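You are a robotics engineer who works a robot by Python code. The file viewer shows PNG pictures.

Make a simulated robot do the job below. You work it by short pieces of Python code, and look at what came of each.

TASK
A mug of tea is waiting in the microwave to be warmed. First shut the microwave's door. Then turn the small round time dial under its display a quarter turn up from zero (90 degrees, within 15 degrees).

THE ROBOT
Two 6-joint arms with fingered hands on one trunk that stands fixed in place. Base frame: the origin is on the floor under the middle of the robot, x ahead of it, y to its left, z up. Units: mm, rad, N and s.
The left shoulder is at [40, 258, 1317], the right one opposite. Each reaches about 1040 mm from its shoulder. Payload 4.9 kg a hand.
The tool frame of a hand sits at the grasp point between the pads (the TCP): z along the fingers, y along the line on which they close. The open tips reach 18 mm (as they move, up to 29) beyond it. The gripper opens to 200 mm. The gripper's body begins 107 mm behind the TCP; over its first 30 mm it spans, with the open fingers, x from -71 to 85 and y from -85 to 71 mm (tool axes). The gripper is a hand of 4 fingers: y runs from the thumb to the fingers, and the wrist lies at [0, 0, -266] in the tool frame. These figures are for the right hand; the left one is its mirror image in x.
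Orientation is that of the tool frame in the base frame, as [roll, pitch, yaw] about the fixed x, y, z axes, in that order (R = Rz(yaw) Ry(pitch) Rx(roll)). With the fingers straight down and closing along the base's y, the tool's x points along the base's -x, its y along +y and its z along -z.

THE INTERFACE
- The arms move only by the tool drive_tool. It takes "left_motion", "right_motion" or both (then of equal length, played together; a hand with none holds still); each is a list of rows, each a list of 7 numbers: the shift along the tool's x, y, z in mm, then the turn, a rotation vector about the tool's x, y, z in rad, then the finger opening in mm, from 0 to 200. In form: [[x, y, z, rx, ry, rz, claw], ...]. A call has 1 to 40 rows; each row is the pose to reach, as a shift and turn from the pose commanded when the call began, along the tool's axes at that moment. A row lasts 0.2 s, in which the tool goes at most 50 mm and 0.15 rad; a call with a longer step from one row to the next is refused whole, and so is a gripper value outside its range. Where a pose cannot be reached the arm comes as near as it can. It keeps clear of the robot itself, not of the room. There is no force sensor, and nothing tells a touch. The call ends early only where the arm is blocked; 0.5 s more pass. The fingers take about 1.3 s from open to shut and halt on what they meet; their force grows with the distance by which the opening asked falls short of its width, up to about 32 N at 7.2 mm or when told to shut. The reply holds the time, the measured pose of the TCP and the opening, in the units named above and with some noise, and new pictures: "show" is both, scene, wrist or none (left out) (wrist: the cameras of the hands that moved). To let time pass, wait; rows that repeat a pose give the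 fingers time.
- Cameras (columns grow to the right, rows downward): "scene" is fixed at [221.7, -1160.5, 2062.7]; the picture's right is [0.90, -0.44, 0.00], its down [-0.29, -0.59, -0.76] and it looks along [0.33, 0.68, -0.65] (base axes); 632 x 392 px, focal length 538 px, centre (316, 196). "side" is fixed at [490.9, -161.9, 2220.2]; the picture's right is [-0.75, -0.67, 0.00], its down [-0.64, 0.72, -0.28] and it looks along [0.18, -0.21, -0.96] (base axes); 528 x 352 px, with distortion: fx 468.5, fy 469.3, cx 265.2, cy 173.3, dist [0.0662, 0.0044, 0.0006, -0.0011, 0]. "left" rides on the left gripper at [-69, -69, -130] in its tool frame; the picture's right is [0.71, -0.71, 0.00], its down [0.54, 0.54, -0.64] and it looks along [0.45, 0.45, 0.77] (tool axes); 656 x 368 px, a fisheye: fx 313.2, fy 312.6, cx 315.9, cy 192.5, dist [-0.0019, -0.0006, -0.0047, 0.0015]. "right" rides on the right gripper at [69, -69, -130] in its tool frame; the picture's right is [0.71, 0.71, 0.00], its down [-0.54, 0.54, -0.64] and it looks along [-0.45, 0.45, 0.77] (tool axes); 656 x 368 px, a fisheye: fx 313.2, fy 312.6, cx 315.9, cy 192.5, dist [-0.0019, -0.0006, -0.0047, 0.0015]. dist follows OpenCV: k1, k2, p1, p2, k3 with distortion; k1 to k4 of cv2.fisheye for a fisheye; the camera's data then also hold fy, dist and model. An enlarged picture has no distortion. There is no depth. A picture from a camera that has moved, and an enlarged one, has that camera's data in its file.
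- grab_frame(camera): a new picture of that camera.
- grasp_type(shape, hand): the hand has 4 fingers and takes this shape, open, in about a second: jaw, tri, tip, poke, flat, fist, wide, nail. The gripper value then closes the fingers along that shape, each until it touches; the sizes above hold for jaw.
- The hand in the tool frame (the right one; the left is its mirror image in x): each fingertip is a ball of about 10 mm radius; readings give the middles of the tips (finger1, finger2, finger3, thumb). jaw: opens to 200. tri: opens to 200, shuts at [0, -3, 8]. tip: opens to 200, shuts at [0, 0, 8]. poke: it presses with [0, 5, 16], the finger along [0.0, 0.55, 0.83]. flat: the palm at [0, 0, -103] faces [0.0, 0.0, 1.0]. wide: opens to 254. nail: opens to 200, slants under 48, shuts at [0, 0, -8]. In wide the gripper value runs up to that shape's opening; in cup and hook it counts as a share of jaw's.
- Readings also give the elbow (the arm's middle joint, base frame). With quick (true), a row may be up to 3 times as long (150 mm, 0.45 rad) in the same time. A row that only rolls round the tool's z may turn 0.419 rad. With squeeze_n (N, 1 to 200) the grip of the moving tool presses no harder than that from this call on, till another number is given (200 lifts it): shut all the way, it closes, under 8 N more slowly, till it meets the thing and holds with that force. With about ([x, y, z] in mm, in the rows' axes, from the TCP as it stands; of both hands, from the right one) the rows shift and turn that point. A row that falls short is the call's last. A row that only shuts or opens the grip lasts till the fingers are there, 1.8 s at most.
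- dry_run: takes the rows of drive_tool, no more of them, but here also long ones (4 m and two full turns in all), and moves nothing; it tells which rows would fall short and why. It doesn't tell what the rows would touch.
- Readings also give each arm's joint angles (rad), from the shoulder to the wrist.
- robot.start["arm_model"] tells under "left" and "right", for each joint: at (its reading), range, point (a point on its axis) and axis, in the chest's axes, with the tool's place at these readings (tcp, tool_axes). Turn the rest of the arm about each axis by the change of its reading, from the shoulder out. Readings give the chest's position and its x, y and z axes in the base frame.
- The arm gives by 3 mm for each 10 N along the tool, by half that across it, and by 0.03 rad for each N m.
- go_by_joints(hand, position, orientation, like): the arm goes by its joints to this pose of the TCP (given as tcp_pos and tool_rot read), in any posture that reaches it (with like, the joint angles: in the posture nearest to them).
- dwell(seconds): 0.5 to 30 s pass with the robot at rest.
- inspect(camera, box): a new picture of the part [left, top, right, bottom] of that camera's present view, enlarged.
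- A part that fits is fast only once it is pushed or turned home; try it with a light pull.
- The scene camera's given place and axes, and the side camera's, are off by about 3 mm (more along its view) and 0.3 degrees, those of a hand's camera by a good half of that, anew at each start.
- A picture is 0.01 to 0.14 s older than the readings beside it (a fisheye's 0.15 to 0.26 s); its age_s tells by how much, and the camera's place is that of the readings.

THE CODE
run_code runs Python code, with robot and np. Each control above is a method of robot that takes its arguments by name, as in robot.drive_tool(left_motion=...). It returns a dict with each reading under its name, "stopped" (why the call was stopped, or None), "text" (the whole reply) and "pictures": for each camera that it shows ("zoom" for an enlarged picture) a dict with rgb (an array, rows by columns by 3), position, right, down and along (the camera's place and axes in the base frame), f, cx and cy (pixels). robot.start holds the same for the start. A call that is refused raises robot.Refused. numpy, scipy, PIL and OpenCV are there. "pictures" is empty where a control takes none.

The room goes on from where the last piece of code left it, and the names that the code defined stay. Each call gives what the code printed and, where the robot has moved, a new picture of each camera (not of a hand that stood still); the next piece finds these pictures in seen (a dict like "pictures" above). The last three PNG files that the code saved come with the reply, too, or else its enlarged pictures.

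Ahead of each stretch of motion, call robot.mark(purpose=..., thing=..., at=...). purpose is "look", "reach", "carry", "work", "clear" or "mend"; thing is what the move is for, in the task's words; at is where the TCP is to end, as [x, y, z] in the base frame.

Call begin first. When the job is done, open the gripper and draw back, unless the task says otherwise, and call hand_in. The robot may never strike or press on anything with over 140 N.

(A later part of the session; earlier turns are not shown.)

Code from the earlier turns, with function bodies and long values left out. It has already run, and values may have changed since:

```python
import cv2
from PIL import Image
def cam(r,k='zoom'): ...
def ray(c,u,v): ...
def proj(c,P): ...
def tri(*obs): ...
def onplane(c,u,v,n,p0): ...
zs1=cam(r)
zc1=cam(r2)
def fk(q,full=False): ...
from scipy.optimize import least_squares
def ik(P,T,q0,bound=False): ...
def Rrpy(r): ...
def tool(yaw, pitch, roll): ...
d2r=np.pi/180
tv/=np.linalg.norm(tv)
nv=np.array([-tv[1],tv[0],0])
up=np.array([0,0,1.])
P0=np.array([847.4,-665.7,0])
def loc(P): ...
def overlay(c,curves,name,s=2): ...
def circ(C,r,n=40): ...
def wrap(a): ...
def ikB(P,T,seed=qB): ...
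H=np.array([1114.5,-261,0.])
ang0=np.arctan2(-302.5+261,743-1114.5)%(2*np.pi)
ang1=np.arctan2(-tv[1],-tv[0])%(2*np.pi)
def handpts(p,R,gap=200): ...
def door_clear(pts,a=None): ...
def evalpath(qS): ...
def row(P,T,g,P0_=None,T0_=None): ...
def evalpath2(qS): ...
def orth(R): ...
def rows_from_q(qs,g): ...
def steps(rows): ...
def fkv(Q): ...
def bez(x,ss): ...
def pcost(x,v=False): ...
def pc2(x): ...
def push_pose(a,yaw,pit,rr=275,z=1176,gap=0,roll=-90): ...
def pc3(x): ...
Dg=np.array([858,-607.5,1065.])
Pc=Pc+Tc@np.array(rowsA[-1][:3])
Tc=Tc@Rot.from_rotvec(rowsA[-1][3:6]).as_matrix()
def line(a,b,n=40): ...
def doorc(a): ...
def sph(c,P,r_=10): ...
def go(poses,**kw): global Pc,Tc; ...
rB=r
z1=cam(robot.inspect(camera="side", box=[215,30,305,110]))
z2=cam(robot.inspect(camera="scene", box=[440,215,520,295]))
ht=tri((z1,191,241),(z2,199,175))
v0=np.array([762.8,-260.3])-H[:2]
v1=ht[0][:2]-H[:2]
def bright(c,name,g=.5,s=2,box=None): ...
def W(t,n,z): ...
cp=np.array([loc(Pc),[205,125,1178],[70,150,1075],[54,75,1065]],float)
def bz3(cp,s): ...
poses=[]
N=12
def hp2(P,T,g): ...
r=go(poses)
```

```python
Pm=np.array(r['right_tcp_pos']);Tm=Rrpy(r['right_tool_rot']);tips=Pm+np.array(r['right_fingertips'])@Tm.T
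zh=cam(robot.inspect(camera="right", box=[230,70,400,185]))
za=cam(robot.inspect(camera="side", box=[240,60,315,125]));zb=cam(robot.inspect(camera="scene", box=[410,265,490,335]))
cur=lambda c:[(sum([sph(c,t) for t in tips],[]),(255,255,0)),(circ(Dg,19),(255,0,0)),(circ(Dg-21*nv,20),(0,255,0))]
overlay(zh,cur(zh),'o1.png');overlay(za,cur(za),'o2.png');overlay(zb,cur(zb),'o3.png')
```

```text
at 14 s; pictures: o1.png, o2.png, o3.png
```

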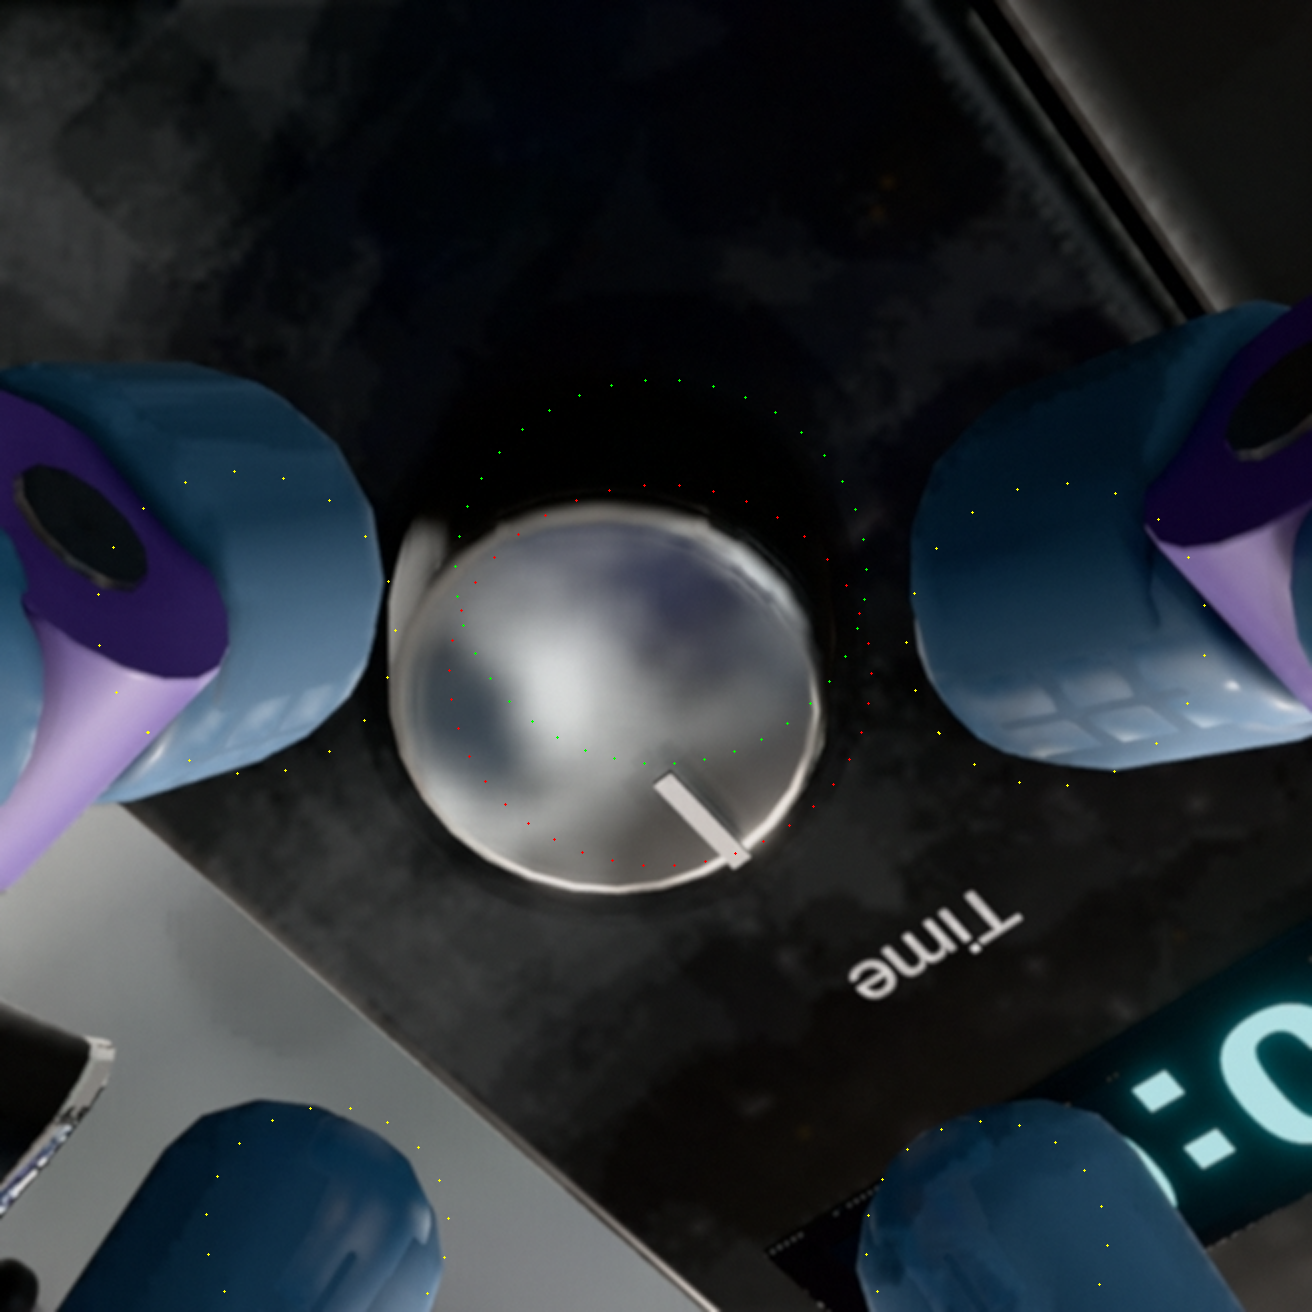

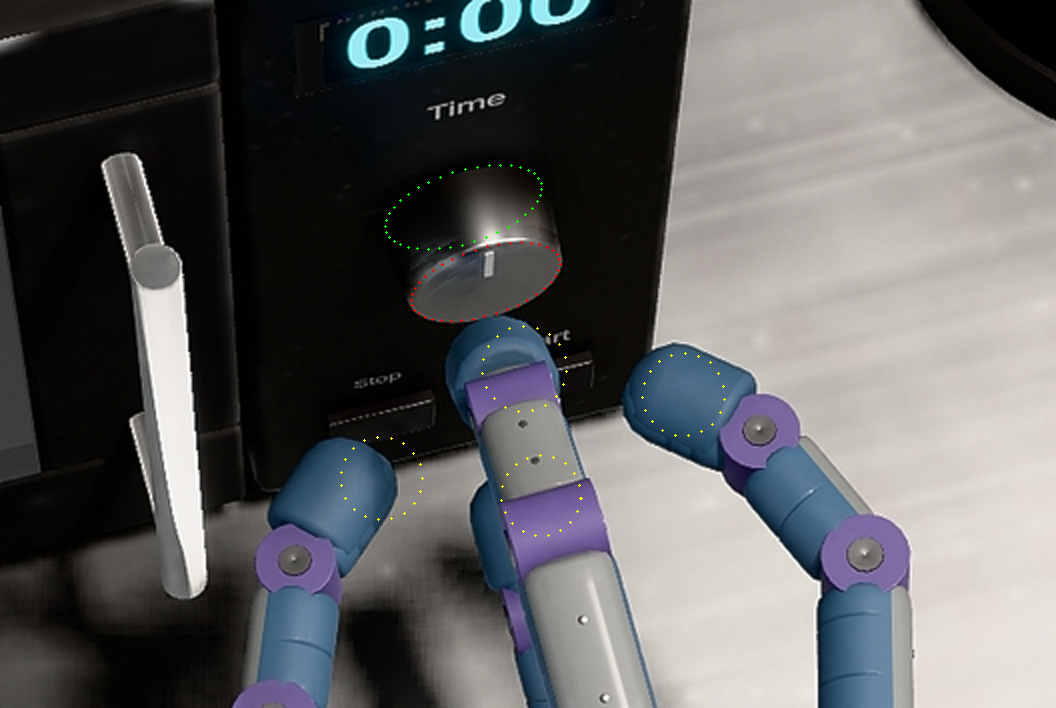

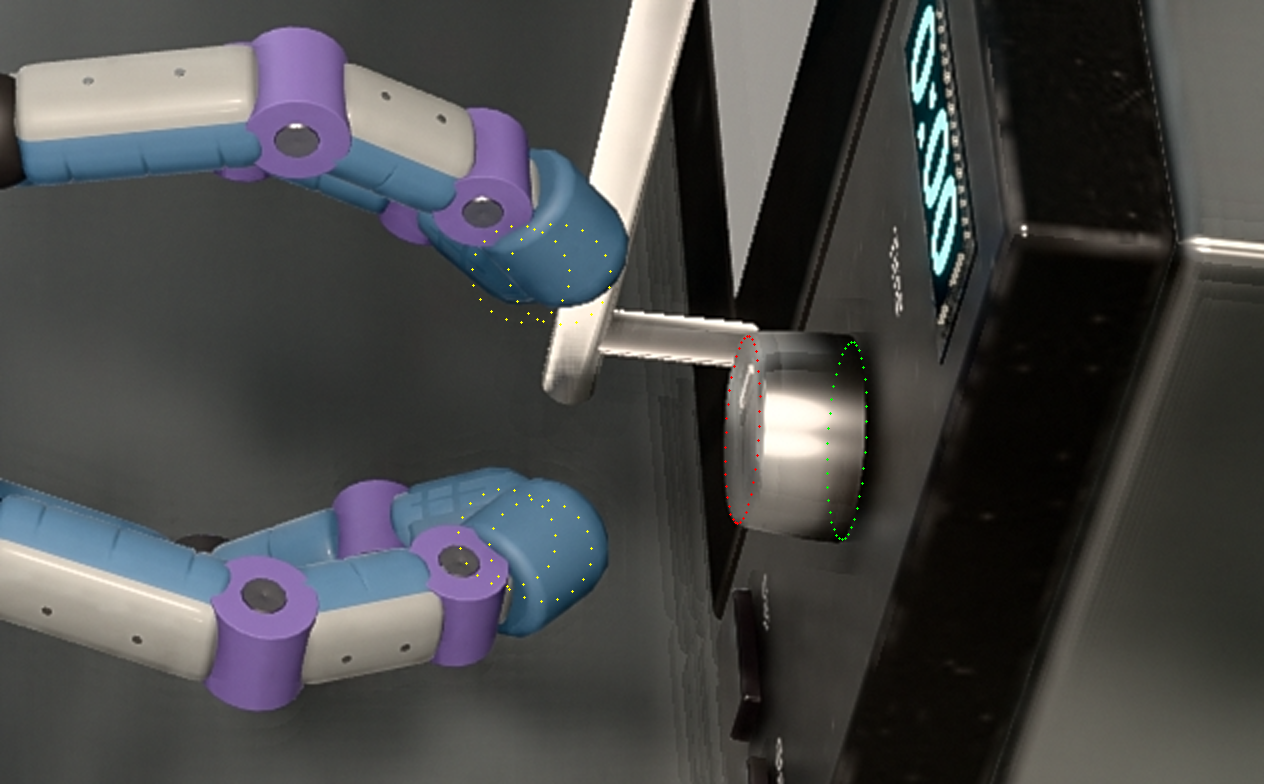

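```python
h2=lambda u,v:((u+.5)/2-.5,(v+.5)/2-.5)
oh=(zh,*h2(607+3,697+5));oa=(za,*h2(486+23,282-3));ob=(zb,*h2(744-7,428+17))
for o in ([oh,oa],[oh,ob],[oa,ob],[oh,oa,ob]):
    P,e=tri(*o);print(loc(P),e)
for n_ in (23.4,25,26.5):
    rim=[loc(onplane(zh,*h2(u,v),nv,W(0,n_,0))) for u,v in [(392,705),(822,705),(612,893),(607,503),(455,835),(775,825),(770,565),(455,570)]]
    rim=np.array(rim)[:,[0,2]]
    s=least_squares(lambda x:np.hypot(*(rim-x[:2]).T)-x[2],[50,1063,19]);print(n_,s.x.round(1),s.fun.round(1))
a=loc(onplane(zh,*h2(662,779),nv,W(0,26,0)));b=loc(onplane(zh,*h2(742,862),nv,W(0,26,0)))
print('mark angle cw from up',np.arctan2(-(b-a)[0],(b-a)[2])/d2r)
```

```text
[  49.    23.1 1063.5] [0.7, 0.7]
[  50.7   24.4 1063.3] [0.6, 0.6]
[  48.8   24.9 1066.6] [0.1, 0.1]
[  49.6   23.9 1064. ] [0.9, 1.2, 1.1]
23.4 [  49.2 1064.    19.6] [ 0.1 -0.3  0.   0.2  0.2 -0.1  0.4 -0.6]
25 [  49.9 1063.4   19.5] [ 0.1 -0.3 -0.   0.2  0.2 -0.1  0.4 -0.6]
26.5 [  50.4 1062.7   19.3] [ 0.1 -0.3  0.   0.2  0.2 -0.1  0.4 -0.5]
mark angle cw from up -0.0
at 14 s; pictures: none, as the robot has not moved
```

```python
Tg=tool(-33.6*d2r,0,-140*d2r);G=W(49.7,25,1063.8)
poses=[(W(51,62,1064.2),Tg,58),(W(49.7,46,1063.8),Tg,58),(W(49.7,33,1063.8),Tg,58),(W(49.7,27,1063.8),Tg,58),(G,Tg,58),(G,Tg,0)]
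robot.mark(purpose="reach",thing="the time dial",at=G.tolist())
r=go(poses,squeeze_n=15)
print(loc(r['right_tcp_pos']))
zh=cam(robot.inspect(camera="right", box=[230,100,400,230]))
za=cam(robot.inspect(camera="side", box=[240,50,315,115]));zb=cam(robot.inspect(camera="scene", box=[420,265,500,335]))
```

```text
steps [13. 16. 13.  6.  2.  0.] 0.0
stopped: None
clock: 16.3
right_tcp_pos: [853.5, -611.0, 1061.7]
right_tool_rot: [1.573, 0.085, 0.983]
right_finger_gap: 31.7
right_shape: jaw
right_fingertips: [[26.0, -0.1, 7.8], [0.4, 30.6, 7.6], [-26.5, -0.7, 7.7], [0.6, -22.1, 8.3]]
right_joint angles: [0.515, 0.38, 0.0, 1.189, -0.778, -0.55, 1.272]
right_elbow: [239.4, -397.1, 1030.6]
right joints allow a turn about the tool's z of: [1.745, -4.189]
commanded [ 854.1 -610.5 1063.8] [1.571 0.087 0.984]
[  48.9   25.2 1061.7]
at 16 s; pictures: scene, right, side, 045_zoom.png, 046_zoom.png, 047_zoom.png
```

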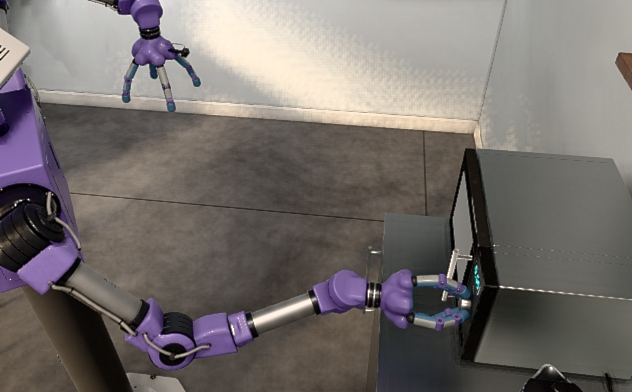

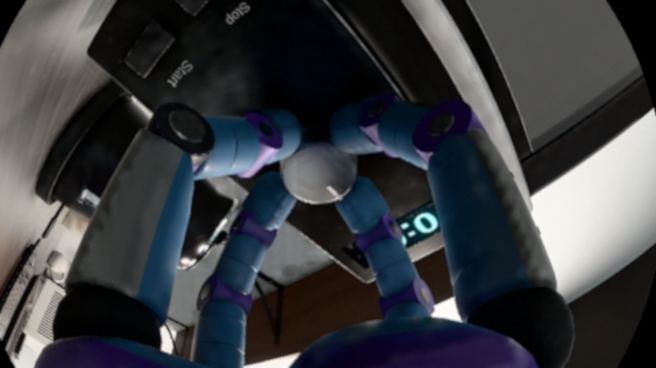

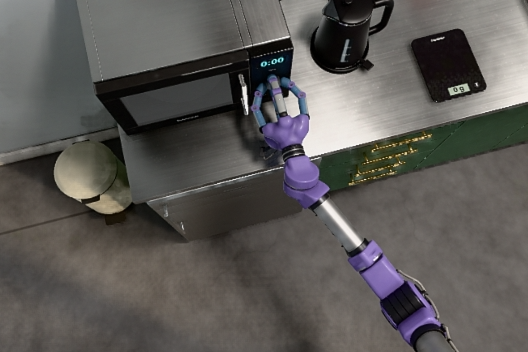

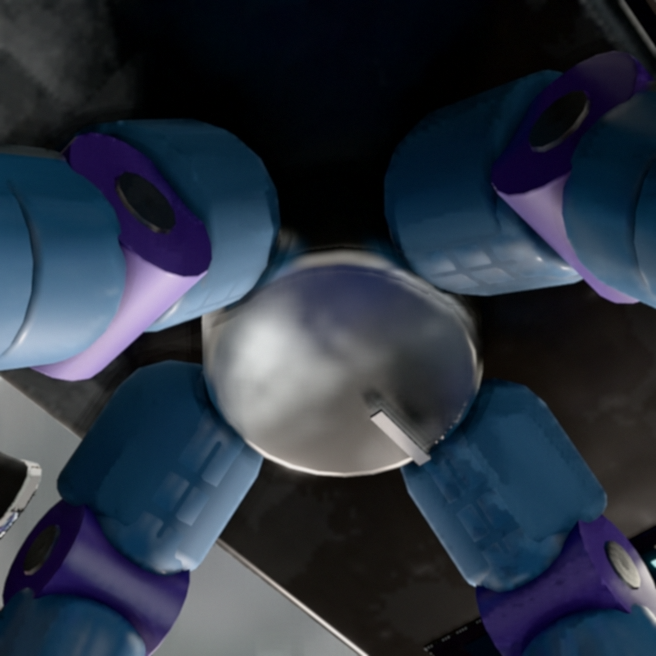

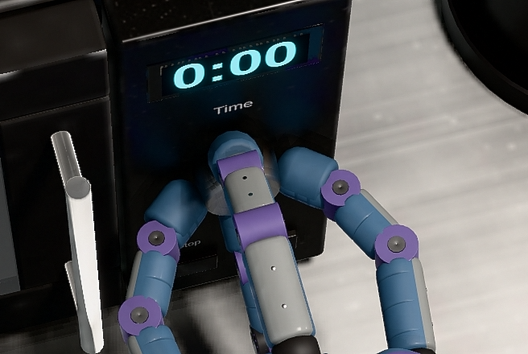

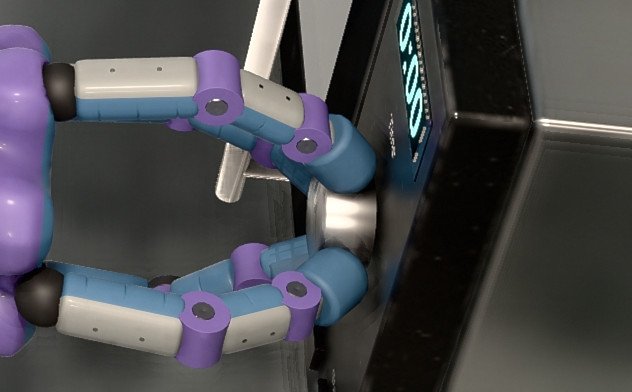

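```python
robot.mark(purpose="work",thing="the time dial",at=G.tolist())
poses=[(G,tool(-33.6*d2r,0,(-140+a)*d2r),0) for a in (6,14,22,30)]
r=go(poses)
zh=cam(robot.inspect(camera="right", box=[230,100,400,230]))
za=cam(robot.inspect(camera="side", box=[240,50,315,115]))
```

```text
steps [0. 0. 0. 0.] 0.14
stopped: None
clock: 17.5
right_tcp_pos: [854.5, -609.4, 1063.1]
right_tool_rot: [1.572, -0.439, 0.982]
right_finger_gap: 31.8
right_shape: jaw
right_fingertips: [[26.0, -0.1, 7.8], [0.4, 30.9, 8.5], [-25.6, 0.6, 8.1], [-0.6, -21.9, 6.2]]
right_joint angles: [0.518, 0.377, 0.0, 1.187, -0.784, -0.55, 1.798]
right_elbow: [238.4, -398.2, 1030.2]
right joints allow a turn about the tool's z of: [1.222, -4.712]
commanded [ 854.1 -610.5 1063.8] [ 1.571 -0.436  0.984]
at 17 s; pictures: scene, right, side, 050_zoom.png, 051_zoom.png
```

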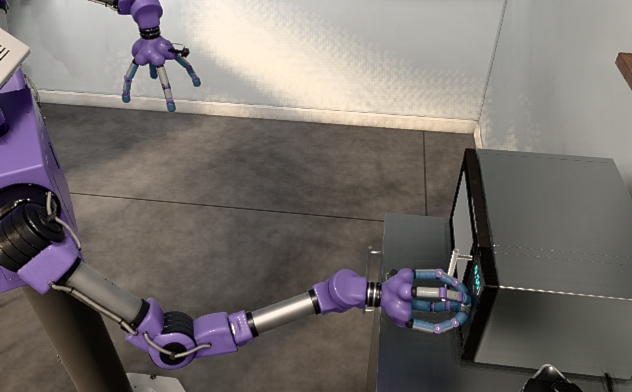

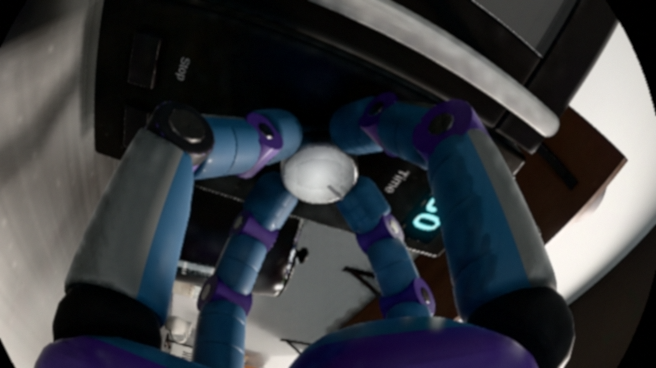

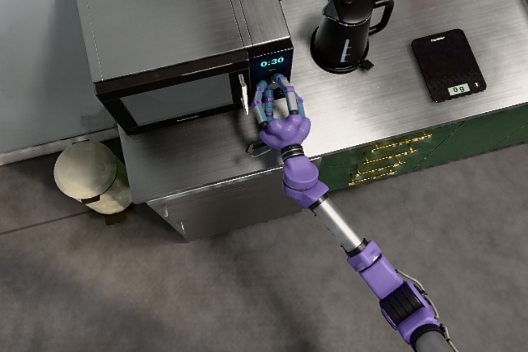

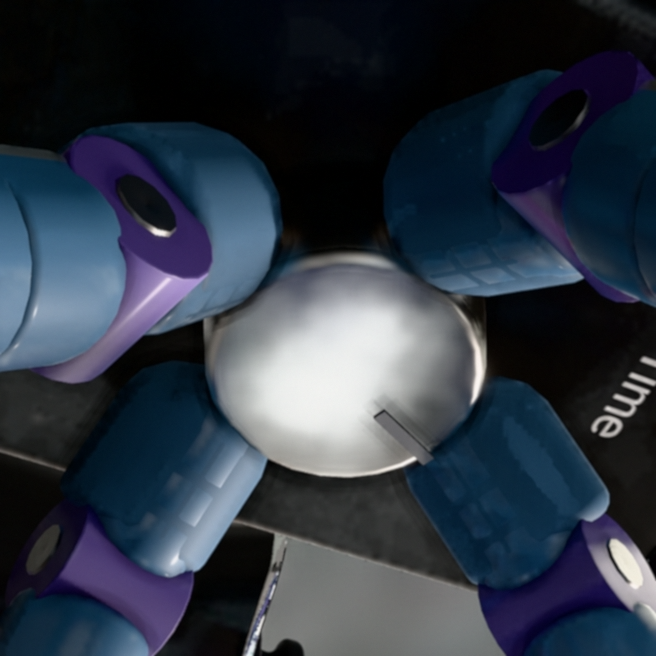

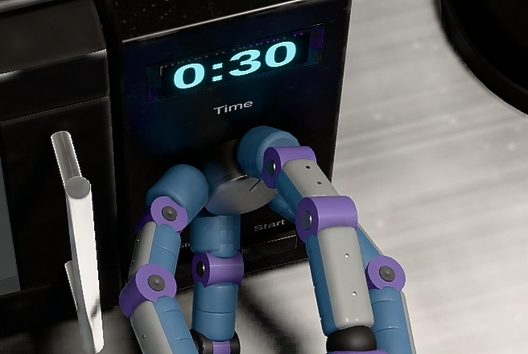

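```python
poses=[(G,tool(-33.6*d2r,0,(-140+a)*d2r),0) for a in (37,45,53,61,69,77,85,90.3)]
r=go(poses)
zh=cam(robot.inspect(camera="right", box=[230,100,400,230]))
za=cam(robot.inspect(camera="side", box=[240,50,315,115]))
```

```text
steps [0. 0. 0. 0. 0. 0. 0. 0.] 0.14
stopped: None
clock: 19.5
right_tcp_pos: [855.6, -609.0, 1066.3]
right_tool_rot: [1.556, -1.498, 1.001]
right_finger_gap: 31.8
right_shape: jaw
right_fingertips: [[25.3, -1.9, 8.0], [0.9, 29.8, 8.4], [-26.0, -0.7, 7.2], [0.1, -22.8, 7.6]]
right_joint angles: [0.52, 0.377, 0.0, 1.19, -0.777, -0.546, 2.847]
right_elbow: [238.9, -394.7, 1032.4]
right joints allow a turn about the tool's z of: [0.175, -5.76]
commanded [ 854.1 -610.5 1063.8] [ 1.571 -1.489  0.984]
at 19 s; pictures: scene, right, side, 054_zoom.png, 055_zoom.png
```

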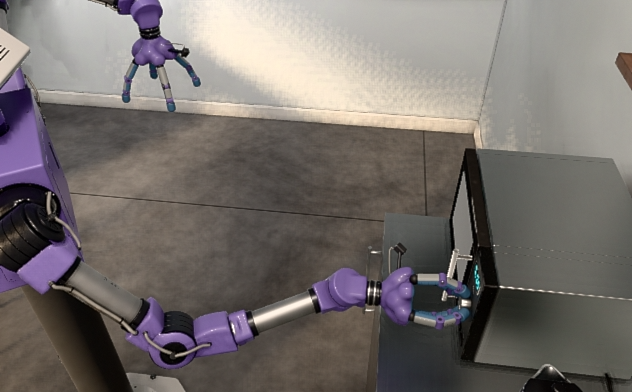

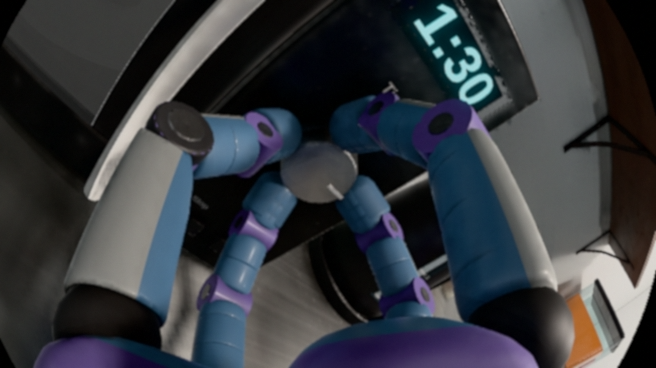

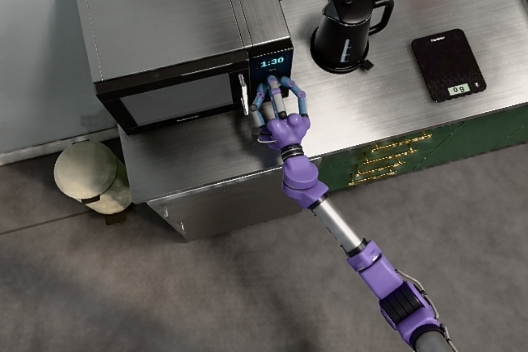

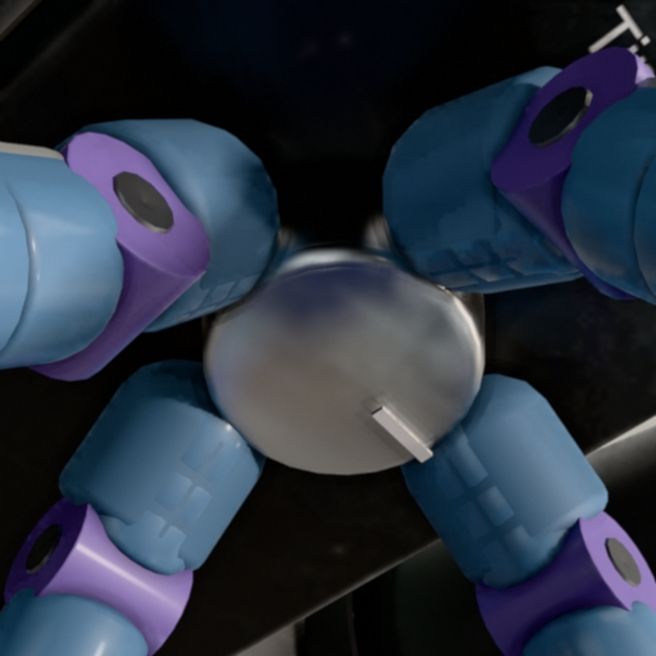

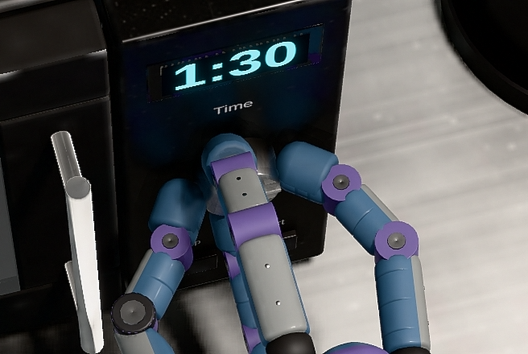

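```python
Te=Tc.copy()
poses=[(G,Te,58)]+[(W(49.7,n_,1063.8+dz),Te,g) for n_,dz,g in ((35,0,58),(58,0,58),(88,2,62),(120,8,90),(148,16,120),(168,23,150),(178,27,170))]
print(robot.dry_run(right_motion=[[float(x) for x in row(*p_)] for p_ in poses])['text'])
robot.mark(purpose="clear",thing="the time dial",at=poses[-1][0].tolist())
r=go(poses)
```

```text
every row is in reach
right fingertips at the last pose, as now bent (base frame): [[734.0, -527.0, 1116.0], [716.0, -555.0, 1093.0], [732.0, -531.0, 1064.0], [745.0, -511.0, 1088.0]]
steps [ 0. 10. 23. 30. 33. 29. 21. 11.] 0.0
stopped: None
clock: 22.2
right_tcp_pos: [726.1, -526.6, 1089.7]
right_tool_rot: [1.614, -1.49, 0.941]
right_finger_gap: 158.1
right_shape: jaw
right_fingertips: [[92.9, 0.5, 7.4], [-0.1, 93.3, 9.2], [-92.6, -0.1, 9.4], [-0.5, -93.2, 7.7]]
right_joint angles: [0.143, 0.391, 0.0, 1.801, -0.515, -0.881, 2.758]
right_elbow: [121.7, -402.8, 980.2]
right joints allow a turn about the tool's z of: [0.175, -5.76]
commanded [ 726.6 -525.8 1090.8] [ 1.571 -1.489  0.984]
at 22 s; pictures: scene, right, side
```

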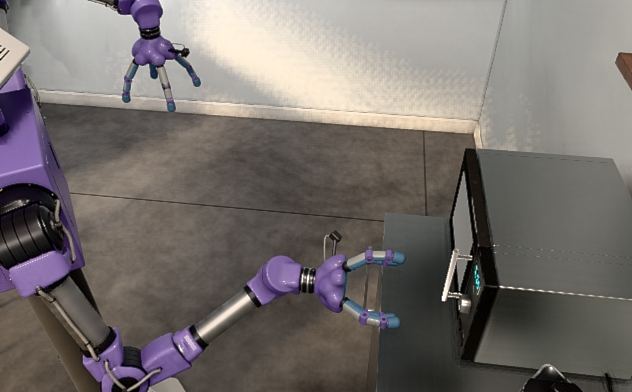

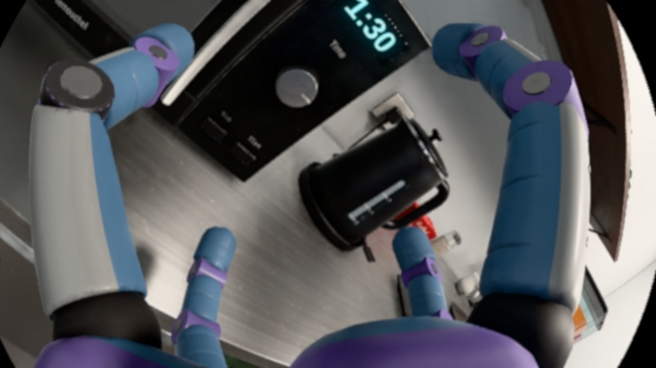

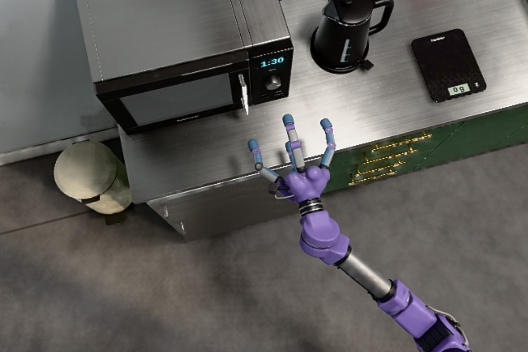

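```python
zh=cam(robot.inspect(camera="right", box=[260,55,335,120]))
z1b=cam(robot.inspect(camera="side", box=[215,30,305,110]));z2b=cam(robot.inspect(camera="scene", box=[440,215,520,295]))
```

```text
at 22 s; pictures: 060_zoom.png, 061_zoom.png, 062_zoom.png
```

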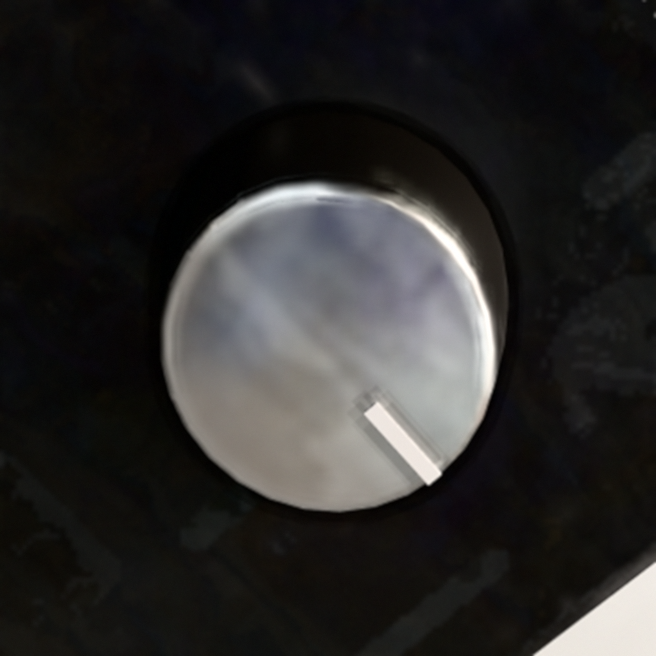

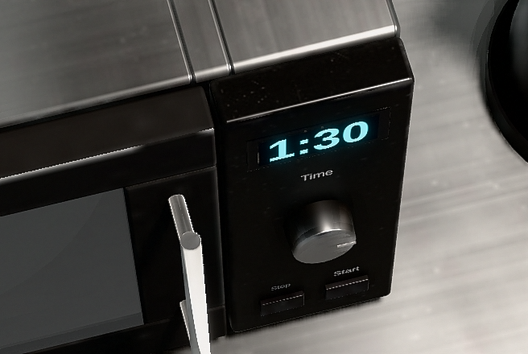

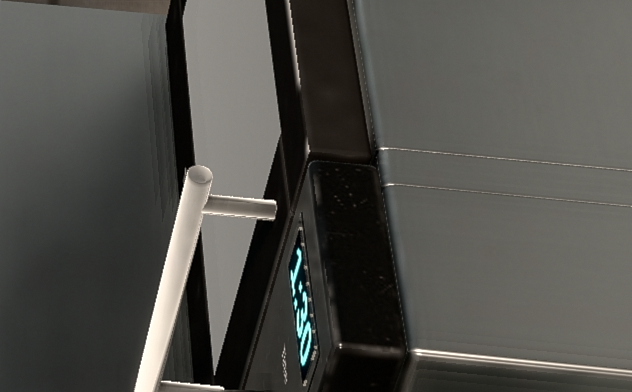

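```python
a=loc(onplane(zh,370,407,nv,W(0,26,0)));b=loc(onplane(zh,436,480,nv,W(0,26,0)))
print('mark angle cw from up',np.arctan2(-(b-a)[0],(b-a)[2])/d2r)
```

```text
mark angle cw from up 90.0
at 22 s; pictures: none, as the robot has not moved
```

Request:
hand_in()

```text
Handed in.
```

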